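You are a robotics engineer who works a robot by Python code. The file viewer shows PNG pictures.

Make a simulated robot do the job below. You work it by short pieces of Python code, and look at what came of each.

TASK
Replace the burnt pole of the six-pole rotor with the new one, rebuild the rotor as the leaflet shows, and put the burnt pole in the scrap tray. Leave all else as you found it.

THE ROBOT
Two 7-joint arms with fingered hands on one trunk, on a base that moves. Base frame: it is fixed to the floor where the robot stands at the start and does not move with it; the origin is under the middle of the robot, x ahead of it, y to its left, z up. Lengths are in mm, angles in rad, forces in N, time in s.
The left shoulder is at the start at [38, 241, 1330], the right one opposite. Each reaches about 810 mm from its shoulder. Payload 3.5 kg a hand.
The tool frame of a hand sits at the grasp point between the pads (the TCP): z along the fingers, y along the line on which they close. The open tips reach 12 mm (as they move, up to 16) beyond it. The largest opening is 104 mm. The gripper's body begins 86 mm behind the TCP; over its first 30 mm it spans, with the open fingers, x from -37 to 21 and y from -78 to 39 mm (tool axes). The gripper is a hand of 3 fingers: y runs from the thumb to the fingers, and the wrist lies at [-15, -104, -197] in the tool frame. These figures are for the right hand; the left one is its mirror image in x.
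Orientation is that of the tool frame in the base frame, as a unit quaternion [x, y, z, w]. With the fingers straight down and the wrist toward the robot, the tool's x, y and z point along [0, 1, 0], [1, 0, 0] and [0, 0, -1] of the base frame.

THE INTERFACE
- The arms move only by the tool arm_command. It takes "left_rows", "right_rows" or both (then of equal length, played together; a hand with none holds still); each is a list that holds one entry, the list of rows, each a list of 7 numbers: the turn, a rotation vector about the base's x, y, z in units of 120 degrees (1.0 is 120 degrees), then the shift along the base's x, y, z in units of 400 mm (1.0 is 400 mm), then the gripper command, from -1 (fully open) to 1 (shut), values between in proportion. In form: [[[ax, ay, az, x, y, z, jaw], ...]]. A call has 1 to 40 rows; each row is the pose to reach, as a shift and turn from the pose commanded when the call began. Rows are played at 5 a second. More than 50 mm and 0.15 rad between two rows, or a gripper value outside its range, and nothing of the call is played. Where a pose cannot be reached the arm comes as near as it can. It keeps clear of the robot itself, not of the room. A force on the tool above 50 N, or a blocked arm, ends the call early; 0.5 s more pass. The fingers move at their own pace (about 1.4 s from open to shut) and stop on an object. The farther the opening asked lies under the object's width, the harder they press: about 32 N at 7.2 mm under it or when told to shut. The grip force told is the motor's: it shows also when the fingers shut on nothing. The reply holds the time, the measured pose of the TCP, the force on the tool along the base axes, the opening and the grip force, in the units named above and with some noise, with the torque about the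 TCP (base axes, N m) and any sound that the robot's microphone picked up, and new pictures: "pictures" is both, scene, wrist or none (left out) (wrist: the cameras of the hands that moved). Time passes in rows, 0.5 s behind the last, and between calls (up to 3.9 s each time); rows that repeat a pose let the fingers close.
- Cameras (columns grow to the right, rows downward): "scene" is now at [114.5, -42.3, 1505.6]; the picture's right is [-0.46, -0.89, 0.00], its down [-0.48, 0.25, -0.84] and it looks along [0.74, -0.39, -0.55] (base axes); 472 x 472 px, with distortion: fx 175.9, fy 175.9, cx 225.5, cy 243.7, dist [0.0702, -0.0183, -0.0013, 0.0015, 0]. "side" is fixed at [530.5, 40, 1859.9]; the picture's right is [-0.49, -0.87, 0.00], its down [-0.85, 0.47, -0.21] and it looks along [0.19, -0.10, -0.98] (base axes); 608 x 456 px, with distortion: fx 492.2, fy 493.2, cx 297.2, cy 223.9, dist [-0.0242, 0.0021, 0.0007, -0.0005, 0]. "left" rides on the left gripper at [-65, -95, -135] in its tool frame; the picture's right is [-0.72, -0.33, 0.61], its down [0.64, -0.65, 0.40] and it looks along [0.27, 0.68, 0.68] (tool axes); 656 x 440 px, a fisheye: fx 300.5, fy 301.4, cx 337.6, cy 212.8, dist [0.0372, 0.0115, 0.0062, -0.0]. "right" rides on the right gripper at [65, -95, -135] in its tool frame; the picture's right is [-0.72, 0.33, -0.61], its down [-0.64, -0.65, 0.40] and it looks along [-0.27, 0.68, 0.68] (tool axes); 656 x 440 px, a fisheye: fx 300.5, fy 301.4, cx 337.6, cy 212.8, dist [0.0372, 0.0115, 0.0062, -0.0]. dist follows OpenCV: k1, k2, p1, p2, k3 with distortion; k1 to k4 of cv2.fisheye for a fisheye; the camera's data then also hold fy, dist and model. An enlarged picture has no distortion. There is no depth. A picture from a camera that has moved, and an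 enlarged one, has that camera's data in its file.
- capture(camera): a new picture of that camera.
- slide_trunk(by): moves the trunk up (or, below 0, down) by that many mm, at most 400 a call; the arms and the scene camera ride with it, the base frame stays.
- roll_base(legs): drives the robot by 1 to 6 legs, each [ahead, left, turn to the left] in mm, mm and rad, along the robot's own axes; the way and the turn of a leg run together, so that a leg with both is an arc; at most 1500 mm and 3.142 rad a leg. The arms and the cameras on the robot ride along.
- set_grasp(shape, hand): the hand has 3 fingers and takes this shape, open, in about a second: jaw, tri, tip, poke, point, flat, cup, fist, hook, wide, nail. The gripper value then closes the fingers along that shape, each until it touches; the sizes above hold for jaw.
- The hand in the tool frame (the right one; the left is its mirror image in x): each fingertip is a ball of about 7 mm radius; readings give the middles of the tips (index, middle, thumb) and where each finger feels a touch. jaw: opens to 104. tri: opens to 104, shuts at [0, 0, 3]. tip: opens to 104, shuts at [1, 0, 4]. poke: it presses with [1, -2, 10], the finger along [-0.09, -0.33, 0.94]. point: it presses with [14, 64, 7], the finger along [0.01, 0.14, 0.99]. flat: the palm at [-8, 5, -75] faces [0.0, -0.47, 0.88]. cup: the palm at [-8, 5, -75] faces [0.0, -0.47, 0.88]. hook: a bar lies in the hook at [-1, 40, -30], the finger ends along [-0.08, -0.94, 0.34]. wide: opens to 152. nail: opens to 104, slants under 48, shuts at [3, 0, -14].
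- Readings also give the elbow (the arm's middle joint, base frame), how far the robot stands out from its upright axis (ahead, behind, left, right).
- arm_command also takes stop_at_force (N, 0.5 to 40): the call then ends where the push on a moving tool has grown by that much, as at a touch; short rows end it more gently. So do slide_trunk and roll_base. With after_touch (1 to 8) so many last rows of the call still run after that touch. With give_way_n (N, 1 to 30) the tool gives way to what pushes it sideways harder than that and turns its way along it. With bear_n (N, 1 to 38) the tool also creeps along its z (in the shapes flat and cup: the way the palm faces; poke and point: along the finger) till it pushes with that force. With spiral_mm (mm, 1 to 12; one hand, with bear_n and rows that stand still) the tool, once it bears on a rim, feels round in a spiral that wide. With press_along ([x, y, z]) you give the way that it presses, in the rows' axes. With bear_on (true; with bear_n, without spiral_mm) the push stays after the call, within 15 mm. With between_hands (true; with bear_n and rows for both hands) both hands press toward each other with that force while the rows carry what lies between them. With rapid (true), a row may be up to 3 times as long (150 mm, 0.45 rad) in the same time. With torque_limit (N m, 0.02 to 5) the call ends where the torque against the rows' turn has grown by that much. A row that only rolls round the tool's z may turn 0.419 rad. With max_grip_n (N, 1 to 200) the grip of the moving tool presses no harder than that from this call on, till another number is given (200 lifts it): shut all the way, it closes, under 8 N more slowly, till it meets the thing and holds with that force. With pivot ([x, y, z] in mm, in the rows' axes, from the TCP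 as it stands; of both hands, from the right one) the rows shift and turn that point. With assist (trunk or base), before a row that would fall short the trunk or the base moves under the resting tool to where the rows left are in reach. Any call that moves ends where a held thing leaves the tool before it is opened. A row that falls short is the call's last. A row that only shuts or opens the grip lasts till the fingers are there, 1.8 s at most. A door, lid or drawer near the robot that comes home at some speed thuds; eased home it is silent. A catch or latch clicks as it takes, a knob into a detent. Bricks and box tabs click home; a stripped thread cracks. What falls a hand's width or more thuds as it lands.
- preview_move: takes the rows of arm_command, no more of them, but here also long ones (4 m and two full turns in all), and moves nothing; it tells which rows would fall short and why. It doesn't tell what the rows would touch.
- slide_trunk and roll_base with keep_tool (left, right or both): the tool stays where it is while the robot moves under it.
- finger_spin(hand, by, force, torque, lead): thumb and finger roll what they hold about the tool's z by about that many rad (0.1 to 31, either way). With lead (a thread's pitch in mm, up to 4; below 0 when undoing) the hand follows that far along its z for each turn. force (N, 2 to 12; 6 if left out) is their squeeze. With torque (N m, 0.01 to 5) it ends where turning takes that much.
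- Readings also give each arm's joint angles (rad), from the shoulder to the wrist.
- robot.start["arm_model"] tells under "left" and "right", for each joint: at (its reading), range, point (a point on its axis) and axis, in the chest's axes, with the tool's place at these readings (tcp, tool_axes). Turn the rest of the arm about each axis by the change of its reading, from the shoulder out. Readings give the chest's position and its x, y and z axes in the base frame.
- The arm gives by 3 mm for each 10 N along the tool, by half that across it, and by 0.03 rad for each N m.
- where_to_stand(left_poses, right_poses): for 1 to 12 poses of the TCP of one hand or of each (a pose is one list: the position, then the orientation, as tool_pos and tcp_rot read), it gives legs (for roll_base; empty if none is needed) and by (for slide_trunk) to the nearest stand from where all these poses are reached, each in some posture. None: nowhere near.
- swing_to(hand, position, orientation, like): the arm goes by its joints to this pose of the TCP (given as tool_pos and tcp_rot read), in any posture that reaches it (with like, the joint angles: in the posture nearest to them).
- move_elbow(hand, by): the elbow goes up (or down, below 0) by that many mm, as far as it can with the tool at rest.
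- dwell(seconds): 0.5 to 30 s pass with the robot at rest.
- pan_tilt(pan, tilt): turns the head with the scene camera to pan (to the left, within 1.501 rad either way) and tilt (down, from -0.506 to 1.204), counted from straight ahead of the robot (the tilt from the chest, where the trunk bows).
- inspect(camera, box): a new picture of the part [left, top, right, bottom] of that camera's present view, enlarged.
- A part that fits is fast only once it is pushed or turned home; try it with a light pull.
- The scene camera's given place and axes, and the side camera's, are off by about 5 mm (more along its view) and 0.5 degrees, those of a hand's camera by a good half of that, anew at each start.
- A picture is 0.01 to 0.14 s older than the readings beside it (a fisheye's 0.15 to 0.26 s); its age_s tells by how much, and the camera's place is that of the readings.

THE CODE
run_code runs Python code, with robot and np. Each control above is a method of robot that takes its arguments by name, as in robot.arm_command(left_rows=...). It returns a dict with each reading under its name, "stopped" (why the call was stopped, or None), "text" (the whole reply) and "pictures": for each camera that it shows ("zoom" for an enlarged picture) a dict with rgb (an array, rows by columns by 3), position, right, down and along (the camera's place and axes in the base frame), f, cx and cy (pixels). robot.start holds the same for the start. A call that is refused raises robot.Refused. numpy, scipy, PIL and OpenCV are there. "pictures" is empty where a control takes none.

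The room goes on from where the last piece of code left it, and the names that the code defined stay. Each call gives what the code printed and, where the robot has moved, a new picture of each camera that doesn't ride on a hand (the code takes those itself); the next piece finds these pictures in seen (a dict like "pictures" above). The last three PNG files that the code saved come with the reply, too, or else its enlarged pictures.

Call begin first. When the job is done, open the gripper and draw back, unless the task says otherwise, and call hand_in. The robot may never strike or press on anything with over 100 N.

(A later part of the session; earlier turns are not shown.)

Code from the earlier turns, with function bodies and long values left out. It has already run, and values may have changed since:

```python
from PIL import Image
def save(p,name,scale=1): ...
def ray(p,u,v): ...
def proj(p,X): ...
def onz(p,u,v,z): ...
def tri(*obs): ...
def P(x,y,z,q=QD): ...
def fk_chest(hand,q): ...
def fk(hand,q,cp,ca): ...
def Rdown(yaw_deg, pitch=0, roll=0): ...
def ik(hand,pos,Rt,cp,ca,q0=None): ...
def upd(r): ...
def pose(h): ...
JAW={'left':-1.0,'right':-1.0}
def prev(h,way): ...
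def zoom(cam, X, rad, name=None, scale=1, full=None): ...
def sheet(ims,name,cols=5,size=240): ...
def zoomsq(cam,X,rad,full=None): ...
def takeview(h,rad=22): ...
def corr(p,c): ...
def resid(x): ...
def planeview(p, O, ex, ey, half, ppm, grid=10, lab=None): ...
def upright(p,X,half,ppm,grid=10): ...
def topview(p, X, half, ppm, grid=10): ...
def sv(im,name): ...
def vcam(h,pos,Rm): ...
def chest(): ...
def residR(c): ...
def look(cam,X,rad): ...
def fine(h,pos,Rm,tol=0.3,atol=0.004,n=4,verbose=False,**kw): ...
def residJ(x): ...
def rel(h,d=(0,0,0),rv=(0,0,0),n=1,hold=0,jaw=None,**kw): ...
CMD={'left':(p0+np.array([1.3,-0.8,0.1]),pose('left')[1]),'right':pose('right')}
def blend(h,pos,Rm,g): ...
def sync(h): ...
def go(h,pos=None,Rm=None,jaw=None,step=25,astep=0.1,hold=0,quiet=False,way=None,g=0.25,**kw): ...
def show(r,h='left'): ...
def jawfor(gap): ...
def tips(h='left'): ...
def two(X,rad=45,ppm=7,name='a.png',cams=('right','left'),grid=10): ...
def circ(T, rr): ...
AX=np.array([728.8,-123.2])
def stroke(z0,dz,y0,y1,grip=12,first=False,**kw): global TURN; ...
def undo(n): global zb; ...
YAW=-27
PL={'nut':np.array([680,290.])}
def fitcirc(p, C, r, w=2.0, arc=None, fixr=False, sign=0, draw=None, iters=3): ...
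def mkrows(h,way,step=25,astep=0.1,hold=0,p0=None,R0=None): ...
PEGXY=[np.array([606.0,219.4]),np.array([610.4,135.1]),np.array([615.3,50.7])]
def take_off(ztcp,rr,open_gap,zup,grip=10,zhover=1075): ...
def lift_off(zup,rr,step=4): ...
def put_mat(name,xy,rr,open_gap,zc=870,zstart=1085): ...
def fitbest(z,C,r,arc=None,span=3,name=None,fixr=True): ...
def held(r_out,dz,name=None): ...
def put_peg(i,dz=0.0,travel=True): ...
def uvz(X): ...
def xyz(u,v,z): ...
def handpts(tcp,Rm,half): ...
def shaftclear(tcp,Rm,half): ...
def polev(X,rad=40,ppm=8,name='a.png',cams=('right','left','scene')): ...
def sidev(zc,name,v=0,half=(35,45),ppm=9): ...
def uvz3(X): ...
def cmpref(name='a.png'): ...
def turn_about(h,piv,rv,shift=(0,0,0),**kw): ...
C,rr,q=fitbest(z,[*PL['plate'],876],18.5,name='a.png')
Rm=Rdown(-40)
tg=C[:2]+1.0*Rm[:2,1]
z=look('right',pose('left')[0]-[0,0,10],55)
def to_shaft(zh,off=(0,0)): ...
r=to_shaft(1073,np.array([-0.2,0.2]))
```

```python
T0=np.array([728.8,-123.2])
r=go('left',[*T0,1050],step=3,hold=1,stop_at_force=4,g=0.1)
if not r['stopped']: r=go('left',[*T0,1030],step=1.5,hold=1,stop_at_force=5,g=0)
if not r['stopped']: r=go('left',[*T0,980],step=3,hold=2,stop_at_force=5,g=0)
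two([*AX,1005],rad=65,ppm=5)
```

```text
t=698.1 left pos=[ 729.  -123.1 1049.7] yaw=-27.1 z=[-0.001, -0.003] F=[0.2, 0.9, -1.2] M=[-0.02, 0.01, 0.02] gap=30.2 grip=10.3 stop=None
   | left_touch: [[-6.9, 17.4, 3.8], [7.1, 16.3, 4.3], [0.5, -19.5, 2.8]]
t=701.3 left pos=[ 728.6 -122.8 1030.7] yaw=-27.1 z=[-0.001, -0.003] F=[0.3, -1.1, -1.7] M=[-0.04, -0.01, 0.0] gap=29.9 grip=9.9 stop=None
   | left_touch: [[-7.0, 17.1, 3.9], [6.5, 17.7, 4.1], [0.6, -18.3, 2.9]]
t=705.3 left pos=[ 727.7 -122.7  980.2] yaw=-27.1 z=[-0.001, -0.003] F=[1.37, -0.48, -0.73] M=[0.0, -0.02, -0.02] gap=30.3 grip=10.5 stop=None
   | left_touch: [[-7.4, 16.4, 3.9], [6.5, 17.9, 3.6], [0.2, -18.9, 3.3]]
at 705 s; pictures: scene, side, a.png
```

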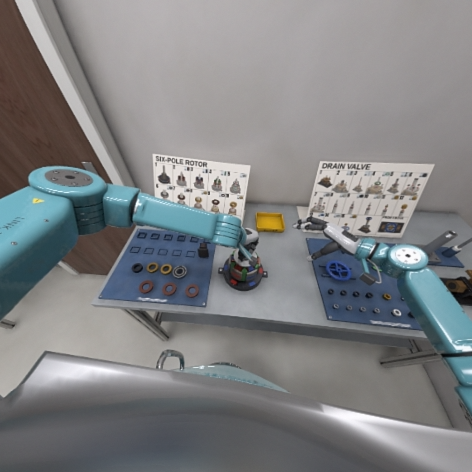

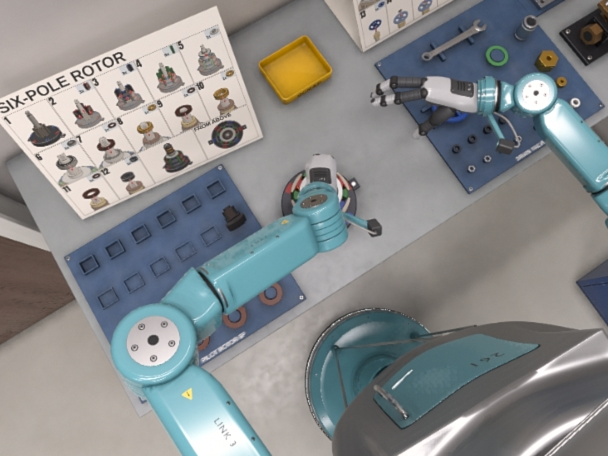

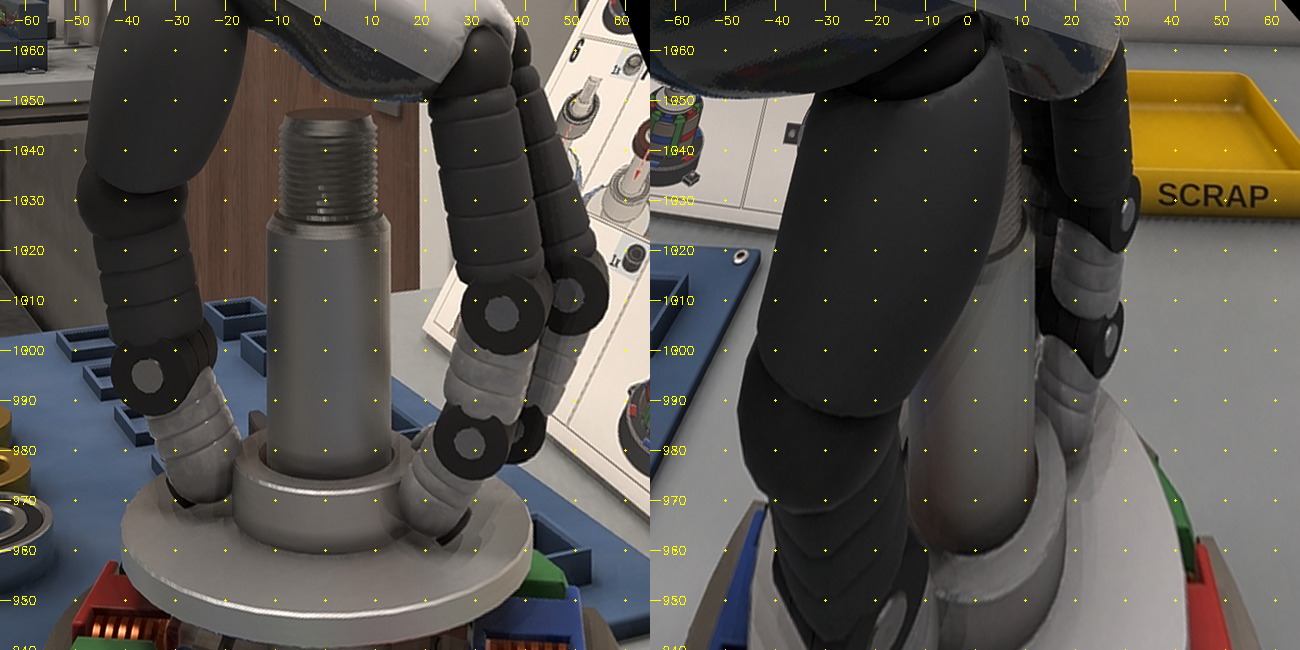

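```python
r=go('left',[*T0,972],step=0.8,stop_at_force=2,g=0)
r=go('left',jaw=jawfor(50),hold=3,g=0)
r=go('left',[*T0,1075],step=10,hold=2,stop_at_force=5)
def stackview(name='a.png',zc=985):
    z=look('right',[*AX,zc],75); a=upright(z,[*AX,zc],(55,70),7)
    sv(a,name); return z
zz=stackview()
```

```text
t=707.4 left pos=[ 728.2 -123.9  973.6] yaw=-27.1 z=[-0.001, -0.003] F=[0.4, -1.4, -1.7] M=[0.0, 0.01, -0.01] gap=30.3 grip=9.8 stop=stopped in row 8 (left hand): the force on the tool changed by as much as was asked; the commanded pose now lies on the row's line, as far along as the tool got
   | left_touch: [[-7.0, 16.9, 3.7], [5.8, 19.1, 4.1], [0.2, -18.9, 2.4]]
   | stopped in row 8 (left hand): the force on the tool changed by as much as was asked; the commanded pose now lies on the row's line, as far along as the tool got
t=709.4 left pos=[ 727.7 -122.   974.8] yaw=-27.1 z=[-0.001, -0.003] F=[0.4, -0.27, -0.15] M=[-0.02, 0.01, 0.0] gap=49.3 grip=0.1 stop=None
t=714.0 left pos=[ 728.6 -123.6 1076.2] yaw=-27.1 z=[-0.002, -0.004] F=[-0.27, 0.21, 0.15] M=[0.03, 0.02, -0.01] gap=49.3 grip=0.1 stop=None
at 714 s; pictures: scene, side, a.png
```

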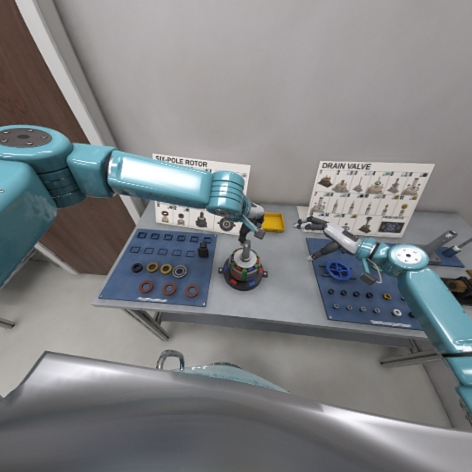

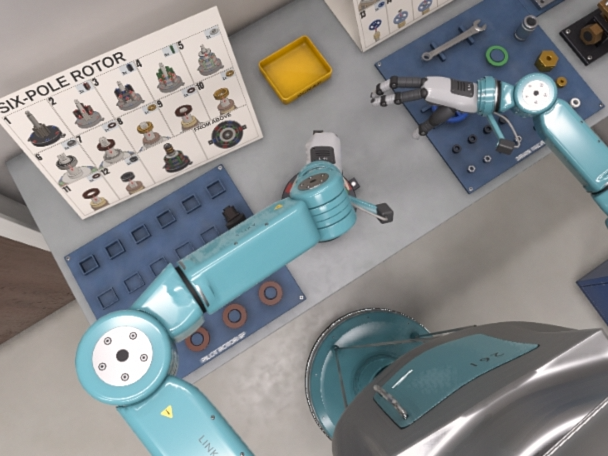

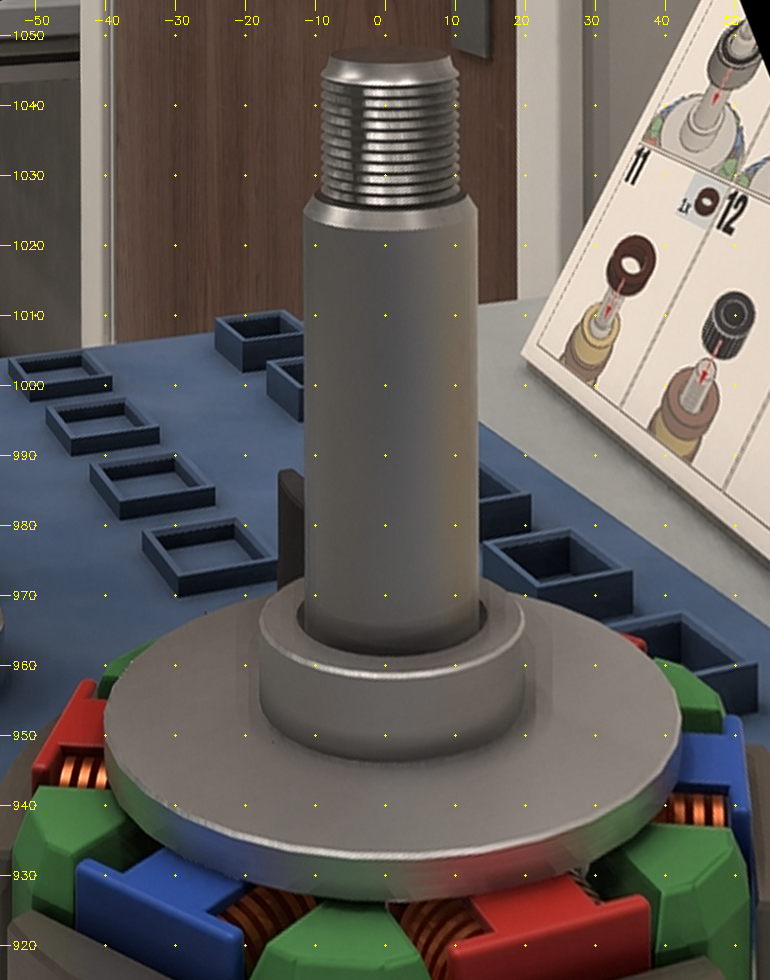

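```python
def pick(xy,rr,ztop,ztcp,open_gap,grip=10,probe=True,dzh=None):
    p=CMD['left'][0]
    r=go('left',way=[([p[0],p[1],1085],None,jawfor(open_gap)),([690,20,1075],Rdown(YAW),None),([*xy,970],None,None),([*xy,ztop+50],None,None)],step=24,hold=2,quiet=True)
    assert not r['stopped']
    z=look('left',[*xy,ztop-3],rr+14); C,r2,q=fitbest(z,[*xy,ztop],rr-0.3,name='c.png'); print('seen',C,r2,q)
    assert q>0.6 and abs(r2-rr)<0.9
    tg=C[:2]+1.2*Rdown(YAW)[:2,1]
    r=go('left',[*tg,ztcp+7],step=8,hold=1,quiet=True,stop_at_force=4)
    assert not r['stopped']
    if probe:
        r=go('left',[*tg,ztcp-3],step=1,stop_at_force=2,g=0,quiet=True)
        r=go('left',CMD['left'][0]+[0,0,0.7],g=0,quiet=True)
    else:
        r=go('left',[*tg,ztcp],step=2,hold=2,stop_at_force=3,g=0.1,quiet=True)
    r=go('left',jaw=1,hold=4,g=0,max_grip_n=grip); zg=pose('left')[0][2]; print('tips',tips()[:,2],circ(tips(),rr))
    r=go('left',CMD['left'][0]+[0,0,22],step=3,hold=4)
    o,r2,q=held(rr-0.3,ztop-zg-0.5,name='b.png'); print('held',o,r2,q)
    return o[:2],zg
o,zg=pick(PL['bearing'],26,873,870.5,68,grip=12)
r=to_shaft(1068,o)
```

```text
seen [684.14 120.29 873.  ] 25.58 0.77
t=722.8 left pos=[685.4 122.3 871.1] yaw=-27.1 z=[0.001, -0.002] F=[-1.5, -0.5, 0.7] M=[0.01, -0.02, 0.0] gap=66.9 grip=0.1 stop=stopped in row 10 (left hand): the force on the tool changed by as much as was asked; the commanded pose now lies on the row's line, as far along as the tool got
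   | left_touch: [-, [13.1, 41.2, 12.0], -]
   | stopped in row 10 (left hand): the force on the tool changed by as much as was asked; the commanded pose now lies on the row's line, as far along as the tool got
t=725.4 left pos=[685.8 120.4 871.9] yaw=-27.1 z=[-0.002, -0.004] F=[-0.02, -0.14, 0.01] M=[0.0, 0.02, -0.02] gap=44.0 grip=11.9 stop=None
   | left_touch: [[-7.5, 23.5, 4.0], [6.8, 22.7, 3.5], [-0.2, -27.0, 3.4]]
tips [867.93 867.95 869.11] [684.85 121.09  -2.35]
t=727.9 left pos=[686.2 119.9 893.5] yaw=-27.1 z=[-0.001, -0.003] F=[0.17, 0.05, -1.09] M=[0.01, 0.01, 0.0] gap=43.6 grip=12.2 stop=None
   | left_touch: [[-6.2, 23.8, 4.2], [7.1, 22.8, 4.0], [-0.3, -26.9, 2.9]]
held [ 1.19 -1.73  0.6 ] 25.66 0.48
t=733.6 left pos=[ 728.4 -121.5 1066.7] yaw=-27.1 z=[-0.001, -0.003] F=[0.33, -0.2, -1.36] M=[-0.03, 0.01, -0.02] gap=43.0 grip=12.2 stop=None
   | left_touch: [[-7.1, 23.6, 4.0], [6.9, 24.3, 3.6], [-0.1, -25.6, 3.0]]
at 734 s; pictures: scene, side, c.png, b.png, a.png
```

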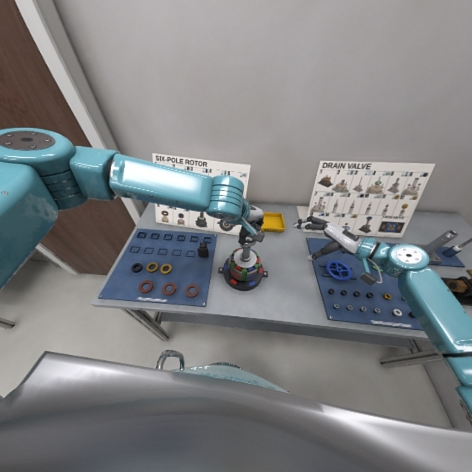

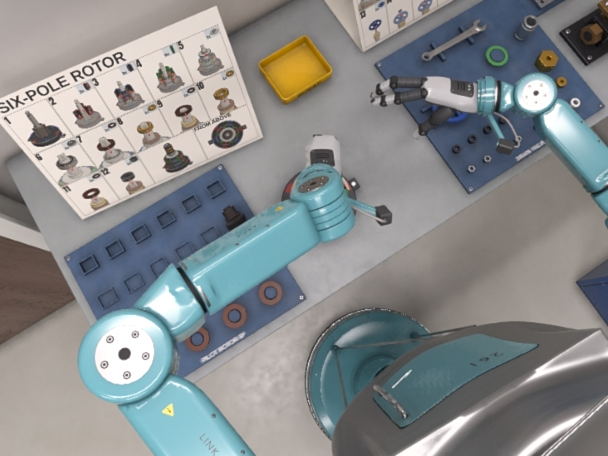

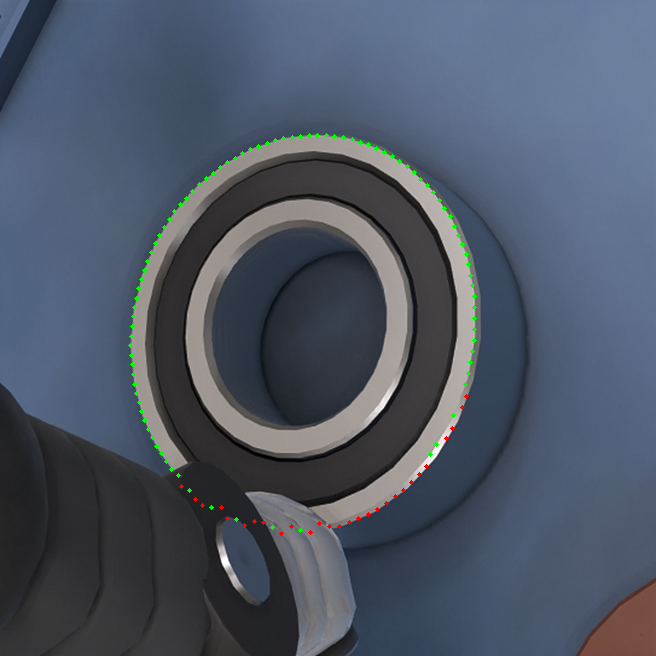

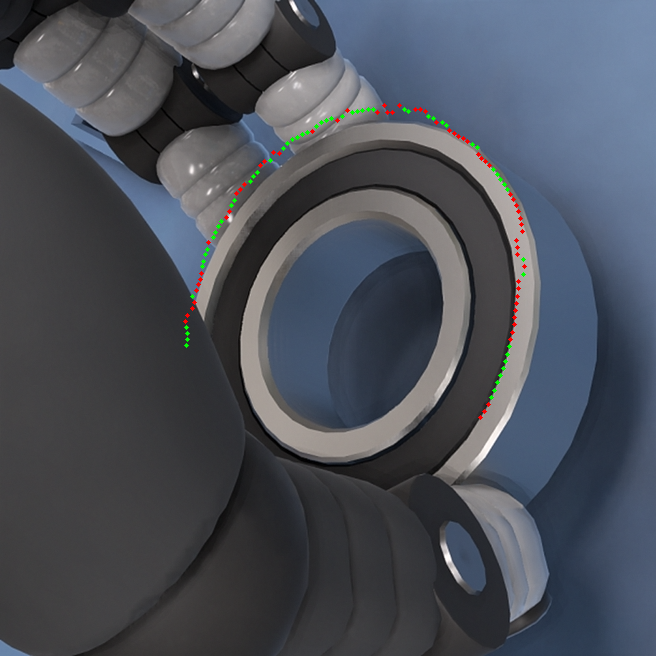

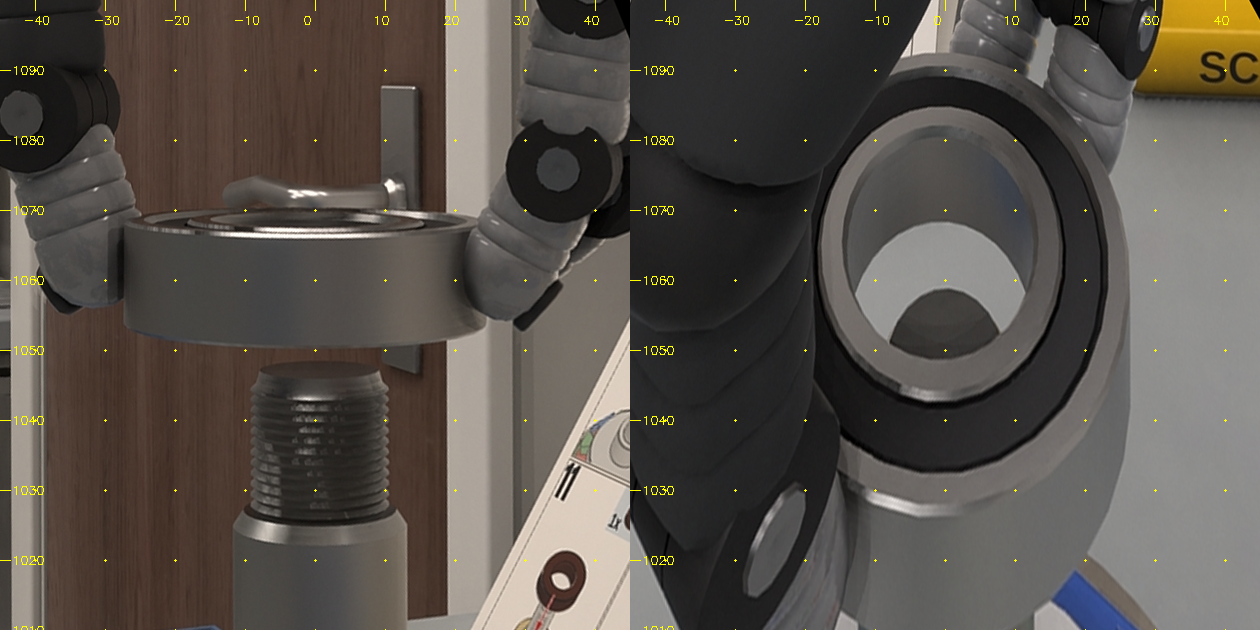

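```python
def put_on(T,bot,zseat,open_gap,zc=985):
    # bot: ring's underside below the TCP; zseat: height of the face it lands on
    r=go('left',[*T,1052+bot],step=3,hold=1,quiet=True,g=0.1)
    zs=[(1032+bot,2),(max(1016,zseat+4)+bot,1.5)]
    if zseat+4<1016: zs.append((zseat+4+bot,3))
    for zt_,st in zs:
        r=go('left',[*T,zt_],step=st,hold=1,stop_at_force=5,g=0)
        if r['stopped']: two([*AX,pose('left')[0][2]-5]); return False
    r=go('left',[*T,zseat+bot-4],step=1,stop_at_force=4,g=0)
    dz=pose('left')[0][2]-bot-zseat; print('landed at',dz)
    if dz>2.5: two([*AX,pose('left')[0][2]-5]); return False
    r=go('left',jaw=jawfor(open_gap),hold=2,g=0,quiet=True)
    r=go('left',[*AX,1078],step=10,hold=1,stop_at_force=5,quiet=True)
    stackview(); return True
put_on(np.array([729.8,-122.6]),13.5,968,68)
```

```text
t=736.9 left pos=[ 729.2 -123.8 1045.6] yaw=-27.1 z=[-0.001, -0.003] F=[-0.5, -0.4, -1.7] M=[0.0, -0.04, -0.03] gap=43.0 grip=12.5 stop=None
   | left_touch: [[-6.9, 23.7, 4.1], [8.1, 23.5, 3.9], [0.6, -26.1, 3.2]]
t=739.6 left pos=[ 729.9 -124.  1029.1] yaw=-27.1 z=[-0.001, -0.003] F=[0.2, 0.5, -0.3] M=[0.01, 0.01, 0.02] gap=43.0 grip=12.1 stop=None
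   | left_touch: [[-7.6, 24.8, 4.3], [8.5, 22.9, 3.9], [0.1, -27.4, 3.1]]
t=743.0 left pos=[ 729.8 -122.2  986.4] yaw=-27.1 z=[-0.002, -0.004] F=[-0.6, -0.3, -0.3] M=[0.0, -0.05, 0.0] gap=42.4 grip=11.8 stop=None
   | left_touch: [[-7.4, 24.0, 3.6], [7.7, 22.9, 4.0], [-0.6, -26.2, 2.9]]
t=745.3 left pos=[ 730.5 -123.5  980.8] yaw=-27.1 z=[0.001, -0.002] F=[-0.6, 0.8, 0.3] M=[-0.02, -0.05, -0.04] gap=43.2 grip=11.8 stop=stopped in row 8 (left hand): the force on the tool changed by as much as was asked; the commanded pose now lies on the row's line, as far along as the tool got
   | left_touch: [[-7.1, 23.3, 3.9], [7.2, 22.9, 4.0], [0.0, -27.5, 2.6]]
   | stopped in row 8 (left hand): the force on the tool changed by as much as was asked; the commanded pose now lies on the row's line, as far along as the tool got
landed at -0.7000000000000455
at 751 s; pictures: scene, side, a.png
```

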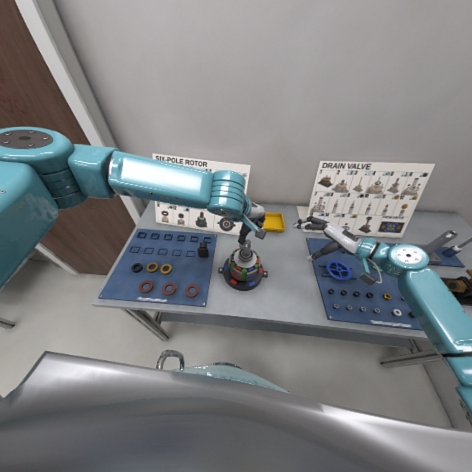

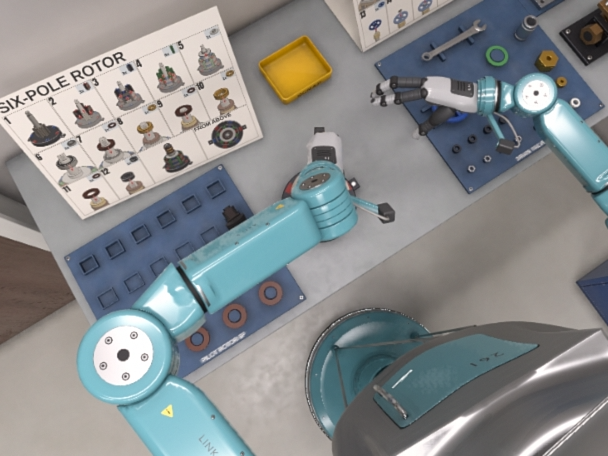

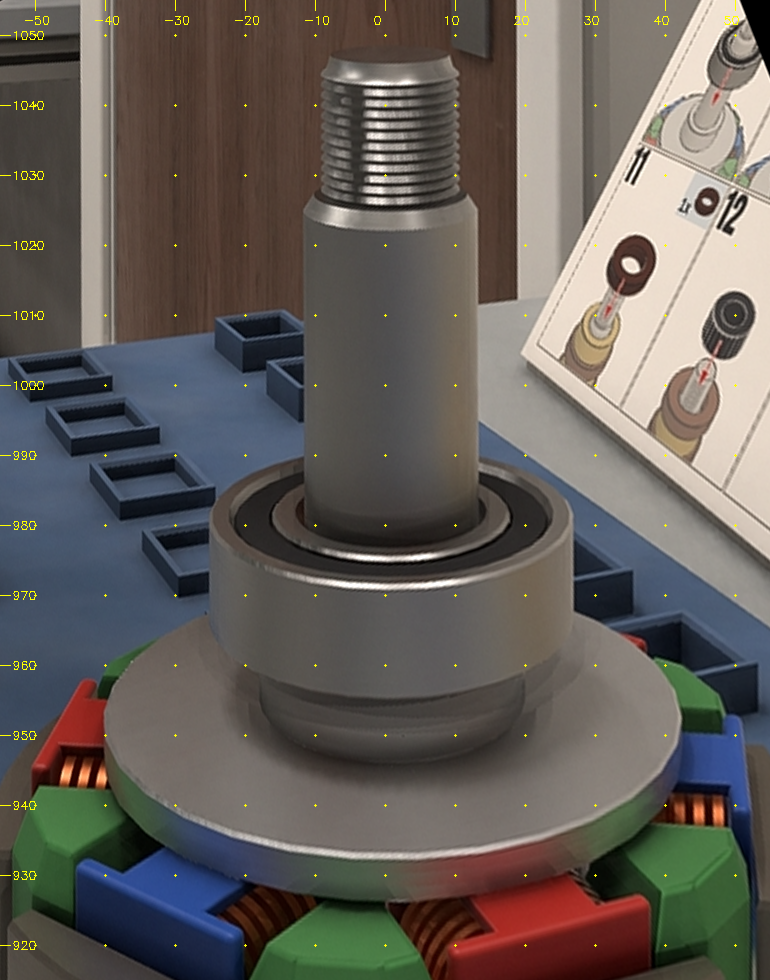

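```python
o,zg=pick(PEGXY[2],24,874.6,876.2,64,probe=False)
oo=o if np.linalg.norm(o-[-0.7,0.7])<2 else np.array([-0.7,0.7])
r=to_shaft(1064,oo)
```

```text
seen [614.91  51.7  874.6 ] 23.89 0.86
t=760.6 left pos=[615.8  52.2 875.4] yaw=-27.1 z=[-0.0, 0.004] F=[0.23, -0.3, 0.05] M=[-0.01, 0.02, 0.04] gap=39.3 grip=9.8 stop=None
   | left_touch: [[-6.3, 22.1, 4.1], [7.2, 21.9, 3.8], [-0.2, -24.6, 3.1]]
tips [871.3  870.97 872.57] [615.11  51.28  -2.77]
t=763.1 left pos=[615.3  51.5 897.9] yaw=-27.1 z=[-0.0, 0.004] F=[-0.23, -0.27, -0.16] M=[0.02, 0.04, -0.01] gap=39.2 grip=10.2 stop=None
   | left_touch: [[-7.4, 21.6, 4.1], [6.8, 22.0, 4.0], [-0.1, -24.9, 3.3]]
held [-0.88  1.38 -1.3 ] 23.75 0.78
t=768.4 left pos=[ 729.9 -124.8 1063.5] yaw=-27.1 z=[-0.002, -0.001] F=[0.28, 0.02, -0.35] M=[0.0, -0.01, -0.02] gap=38.9 grip=10.8 stop=None
   | left_touch: [[-6.6, 22.4, 3.7], [6.8, 22.4, 4.2], [-0.2, -25.2, 2.7]]
at 768 s; pictures: scene, side, c.png, b.png, a.png
```

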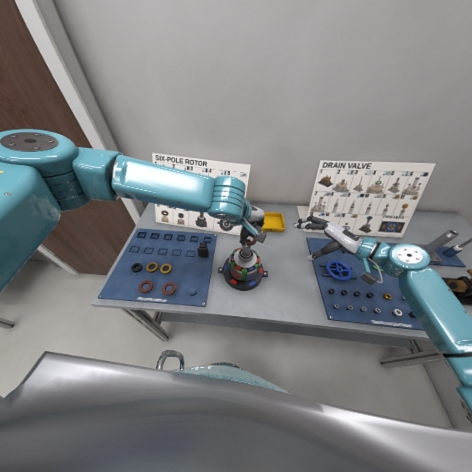

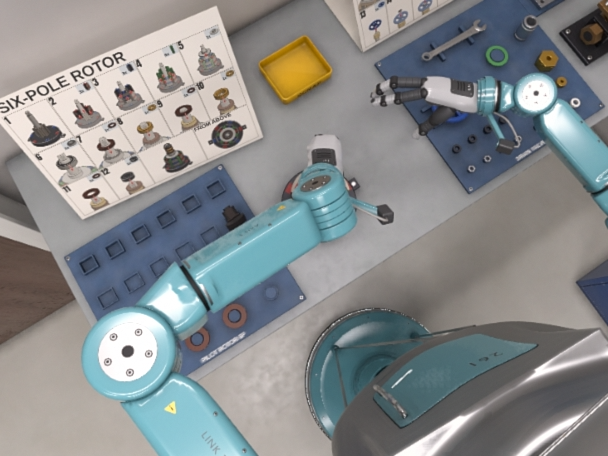

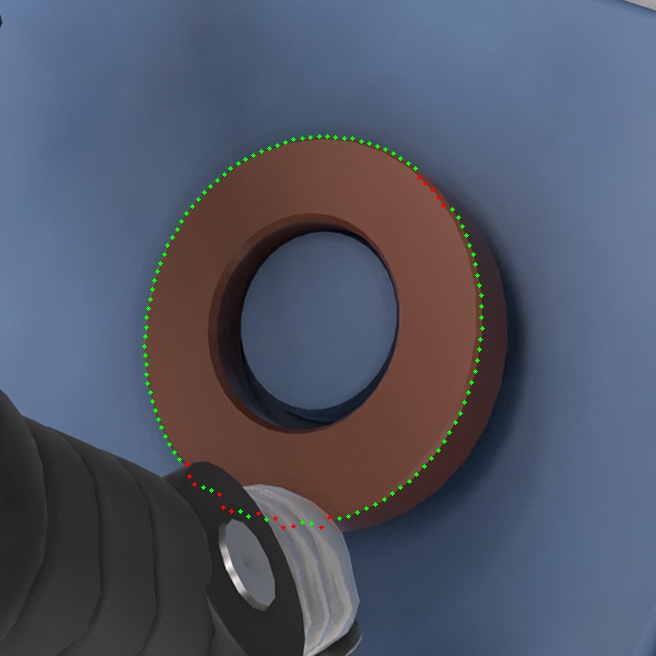

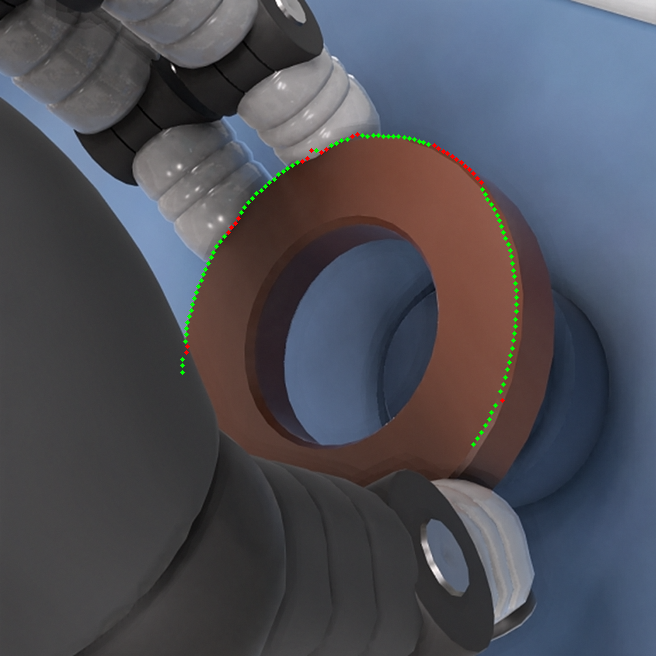

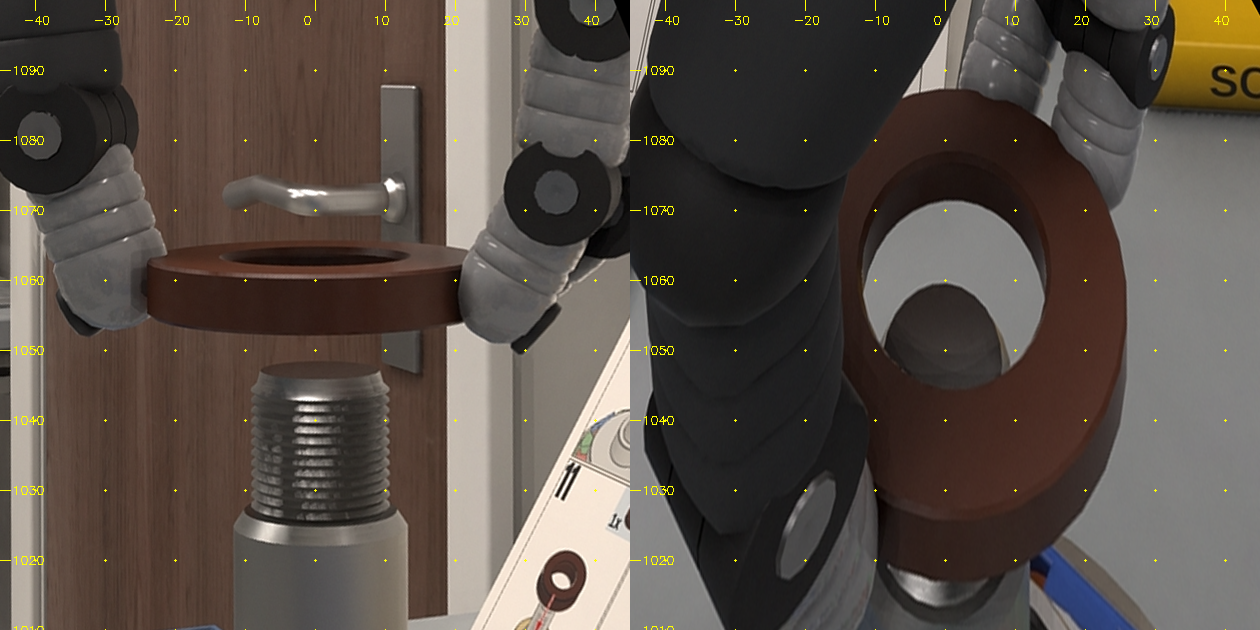

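```python
if put_on(np.array([730.3,-123.4]),9.0,983,64):
    Image.open('a.png').save('d.png')
    o,zg=pick(PL['brass2'],21,870,870.5,56)
    oo=o if np.linalg.norm(o-[-0.7,0.7])<2 else np.array([-0.7,0.7])
    r=to_shaft(1067,oo*[1,0.5]-[0.3,0])
    Image.open('d.png').save('d.png')
```

```text
t=771.7 left pos=[ 730.3 -123.  1040.1] yaw=-27.1 z=[-0.002, -0.001] F=[0.6, 0.1, -0.8] M=[-0.01, -0.03, 0.0] gap=38.9 grip=10.7 stop=None
   | left_touch: [[-6.4, 21.8, 3.7], [7.1, 21.4, 4.6], [0.5, -25.2, 2.7]]
t=774.6 left pos=[ 729.4 -122.7 1023.8] yaw=-27.1 z=[-0.002, -0.001] F=[-0.5, -0.1, 0.5] M=[-0.03, -0.02, 0.01] gap=38.7 grip=10.0 stop=None
   | left_touch: [[-7.5, 22.1, 4.2], [8.2, 22.6, 3.3], [0.5, -24.9, 2.4]]
t=777.1 left pos=[ 730.3 -124.1  996.6] yaw=-27.1 z=[-0.002, -0.001] F=[0.2, 0.0, 0.6] M=[0.0, 0.01, 0.04] gap=38.7 grip=10.1 stop=None
   | left_touch: [[-7.2, 22.3, 3.4], [8.1, 21.0, 4.0], [-0.5, -25.7, 2.9]]
t=779.4 left pos=[ 730.6 -123.6  991.8] yaw=-27.1 z=[0.001, -0.002] F=[1.6, 0.8, 2.1] M=[0.01, -0.05, -0.01] gap=40.3 grip=10.2 stop=stopped in row 8 (left hand): the force on the tool changed by as much as was asked; the commanded pose now lies on the row's line, as far along as the tool got
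   | left_touch: [[-7.5, 22.0, 4.0], [7.5, 21.7, 5.2], [-1.1, -25.0, 3.1]]
   | stopped in row 8 (left hand): the force on the tool changed by as much as was asked; the commanded pose now lies on the row's line, as far along as the tool got
landed at -0.20000000000004547
seen [688.78 177.21 870.  ] 20.56 0.78
t=793.8 left pos=[688.4 177.4 870.3] yaw=-26.6 z=[-0.008, 0.005] F=[-0.2, 0.6, 0.4] M=[-0.01, -0.04, 0.0] gap=56.0 grip=0.0 stop=stopped in row 10 (left hand): the force on the tool changed by as much as was asked; the commanded pose now lies on the row's line, as far along as the tool got
   | left_touch: [-, [13.0, 34.5, 11.6], -]
   | stopped in row 10 (left hand): the force on the tool changed by as much as was asked; the commanded pose now lies on the row's line, as far along as the tool got
t=796.1 left pos=[688.3 177.6 870.5] yaw=-26.6 z=[-0.008, 0.005] F=[-0.01, 0.15, 0.08] M=[0.0, 0.0, -0.03] gap=35.4 grip=10.0 stop=None
   | left_touch: [[-7.1, 19.4, 4.2], [6.2, 19.4, 3.8], [0.2, -20.9, 3.0]]
tips [865.99 866.39 867.54] [688.54 178.83  -2.28]
t=798.6 left pos=[689.8 176.9 893.2] yaw=-26.6 z=[-0.008, 0.005] F=[-0.26, -0.1, -0.97] M=[0.03, 0.03, -0.03] gap=34.6 grip=9.6 stop=None
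   | left_touch: [[-6.7, 18.6, 3.7], [6.7, 19.1, 4.6], [-0.8, -21.5, 3.1]]
held [ 1.22  0.88 -1.  ] 20.83 0.74
t=804.7 left pos=[ 729.8 -124.5 1066.4] yaw=-27.1 z=[0.001, -0.002] F=[-0.1, 0.27, -0.68] M=[0.0, 0.01, -0.03] gap=34.3 grip=10.2 stop=None
   | left_touch: [[-7.8, 18.7, 4.1], [7.0, 20.3, 4.1], [0.0, -20.0, 3.2]]
at 805 s; pictures: scene, side, b.png, a.png, d.png
```

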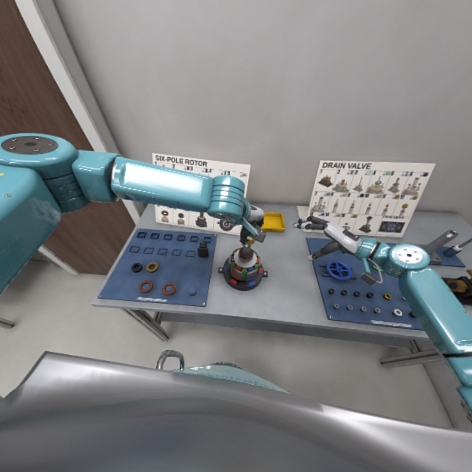

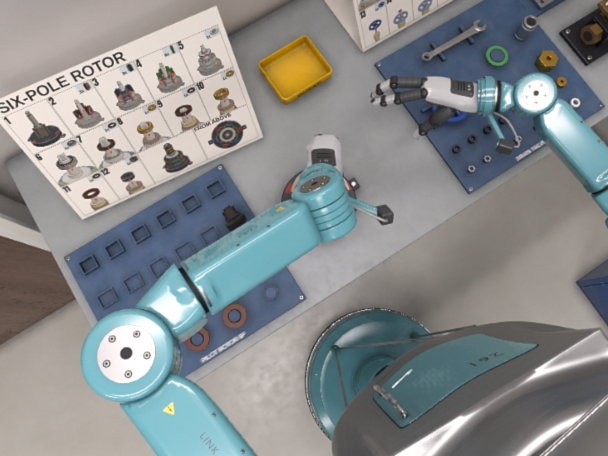

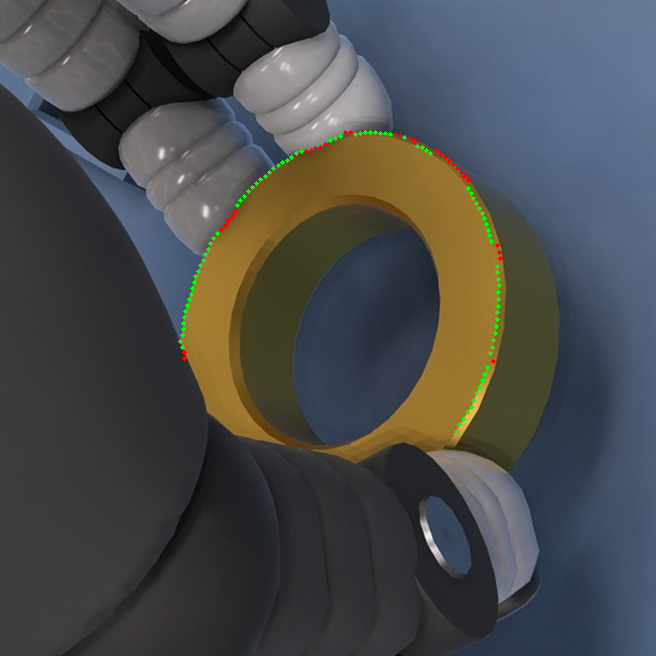

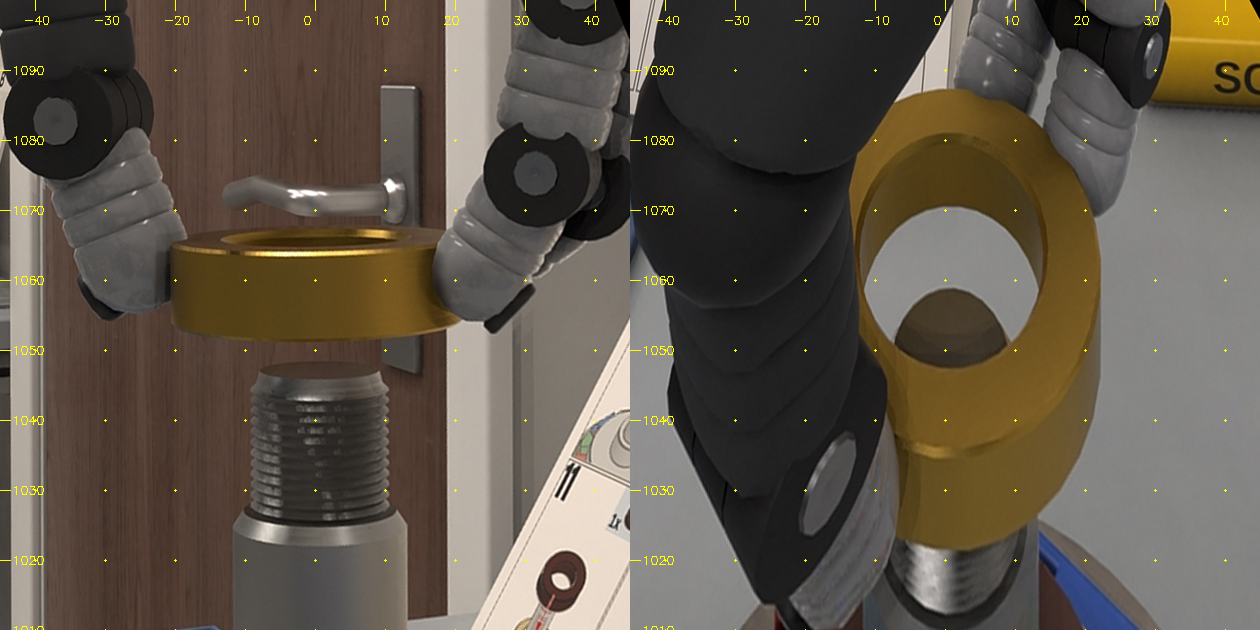

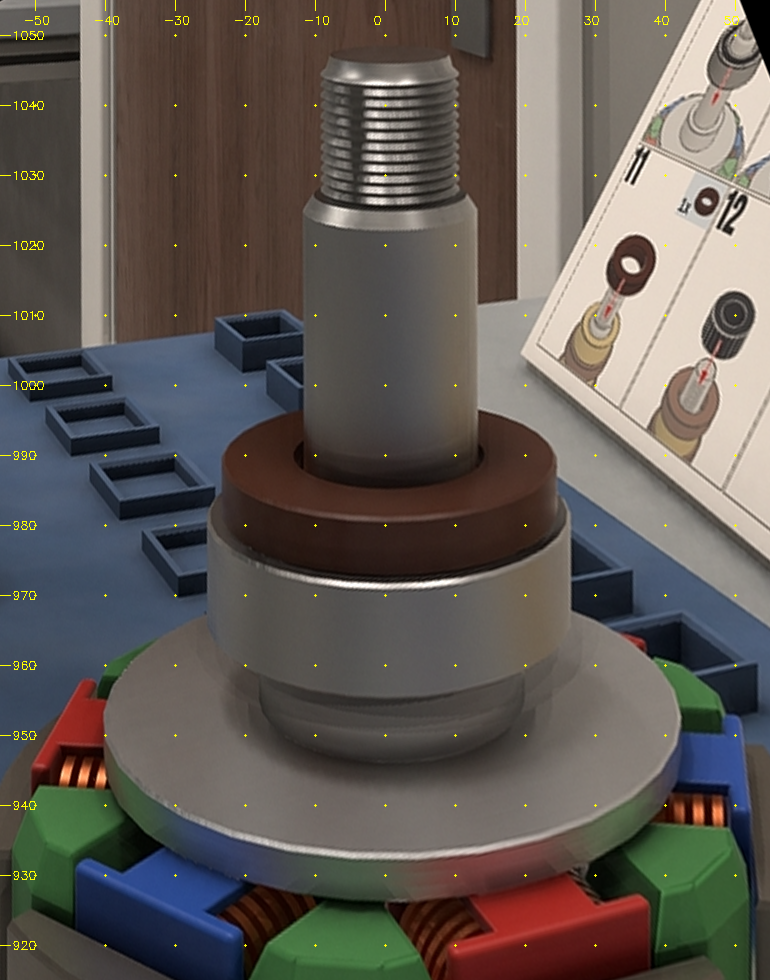

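```python
if put_on(np.array([729.9,-123.9]),12.5,991,56):
    Image.open('a.png').save('d.png')
    o,zg=pick(PEGXY[1],24,874.6,875.7,64,probe=False)
    r=to_shaft(1064,np.array([-1.3,0.4]))
    Image.open('d.png').save('d.png')
```

```text
t=807.8 left pos=[ 729.9 -125.1 1046. ] yaw=-27.1 z=[0.001, -0.002] F=[0.5, 0.0, -1.2] M=[0.01, -0.02, 0.01] gap=34.9 grip=10.4 stop=None
   | left_touch: [[-8.0, 19.3, 3.8], [8.0, 20.3, 3.5], [0.3, -20.1, 3.5]]
t=810.4 left pos=[ 730.  -122.7 1028.3] yaw=-27.1 z=[0.001, -0.002] F=[0.0, 0.2, -0.6] M=[-0.03, 0.03, 0.0] gap=35.9 grip=10.1 stop=None
   | left_touch: [[-7.9, 19.2, 3.8], [7.3, 19.6, 4.1], [-1.2, -20.9, 2.0]]
t=812.2 left pos=[ 730.  -123.1 1006.4] yaw=-27.1 z=[0.001, -0.002] F=[-0.1, -0.5, -0.8] M=[-0.01, 0.01, 0.0] gap=35.1 grip=9.6 stop=None
   | left_touch: [[-8.4, 18.8, 3.7], [7.3, 19.0, 3.7], [0.5, -21.3, 2.8]]
t=814.5 left pos=[ 729.4 -123.7 1002.4] yaw=-27.1 z=[0.004, -0.002] F=[-0.5, 1.0, 0.7] M=[-0.03, -0.01, -0.02] gap=34.0 grip=9.9 stop=stopped in row 8 (left hand): the force on the tool changed by as much as was asked; the commanded pose now lies on the row's line, as far along as the tool got
   | left_touch: [[-7.1, 19.5, 3.9], [6.7, 18.3, 4.1], [0.5, -20.9, 3.5]]
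   | stopped in row 8 (left hand): the force on the tool changed by as much as was asked; the commanded pose now lies on the row's line, as far along as the tool got
landed at -1.1000000000000227
seen [608.85 134.46 874.6 ] 23.95 0.88
t=829.3 left pos=[610.8 132.2 876.3] yaw=-27.1 z=[0.001, -0.002] F=[0.15, -0.08, -0.11] M=[-0.03, -0.01, -0.02] gap=40.4 grip=10.2 stop=None
   | left_touch: [[-8.8, 21.9, 3.8], [7.2, 23.3, 3.5], [-0.1, -23.8, 3.2]]
tips [872.15 872.94 873.35] [610.8  132.65  -2.5 ]
t=831.8 left pos=[611.1 135.3 897.9] yaw=-27.1 z=[0.001, -0.002] F=[0.13, 0.11, -0.18] M=[0.02, 0.0, 0.01] gap=40.4 grip=10.4 stop=None
   | left_touch: [[-8.0, 22.0, 4.3], [6.6, 22.4, 4.3], [0.0, -23.5, 2.8]]
held [-0.43 -0.39 -2.2 ] 23.9 0.72
t=838.0 left pos=[ 729.6 -122.6 1065.2] yaw=-27.1 z=[0.001, -0.002] F=[-0.12, 0.06, -0.15] M=[0.0, -0.01, 0.01] gap=40.0 grip=9.9 stop=None
   | left_touch: [[-8.4, 22.1, 3.7], [7.3, 22.9, 4.1], [1.0, -24.2, 3.2]]
at 838 s; pictures: scene, side, b.png, a.png, d.png
```

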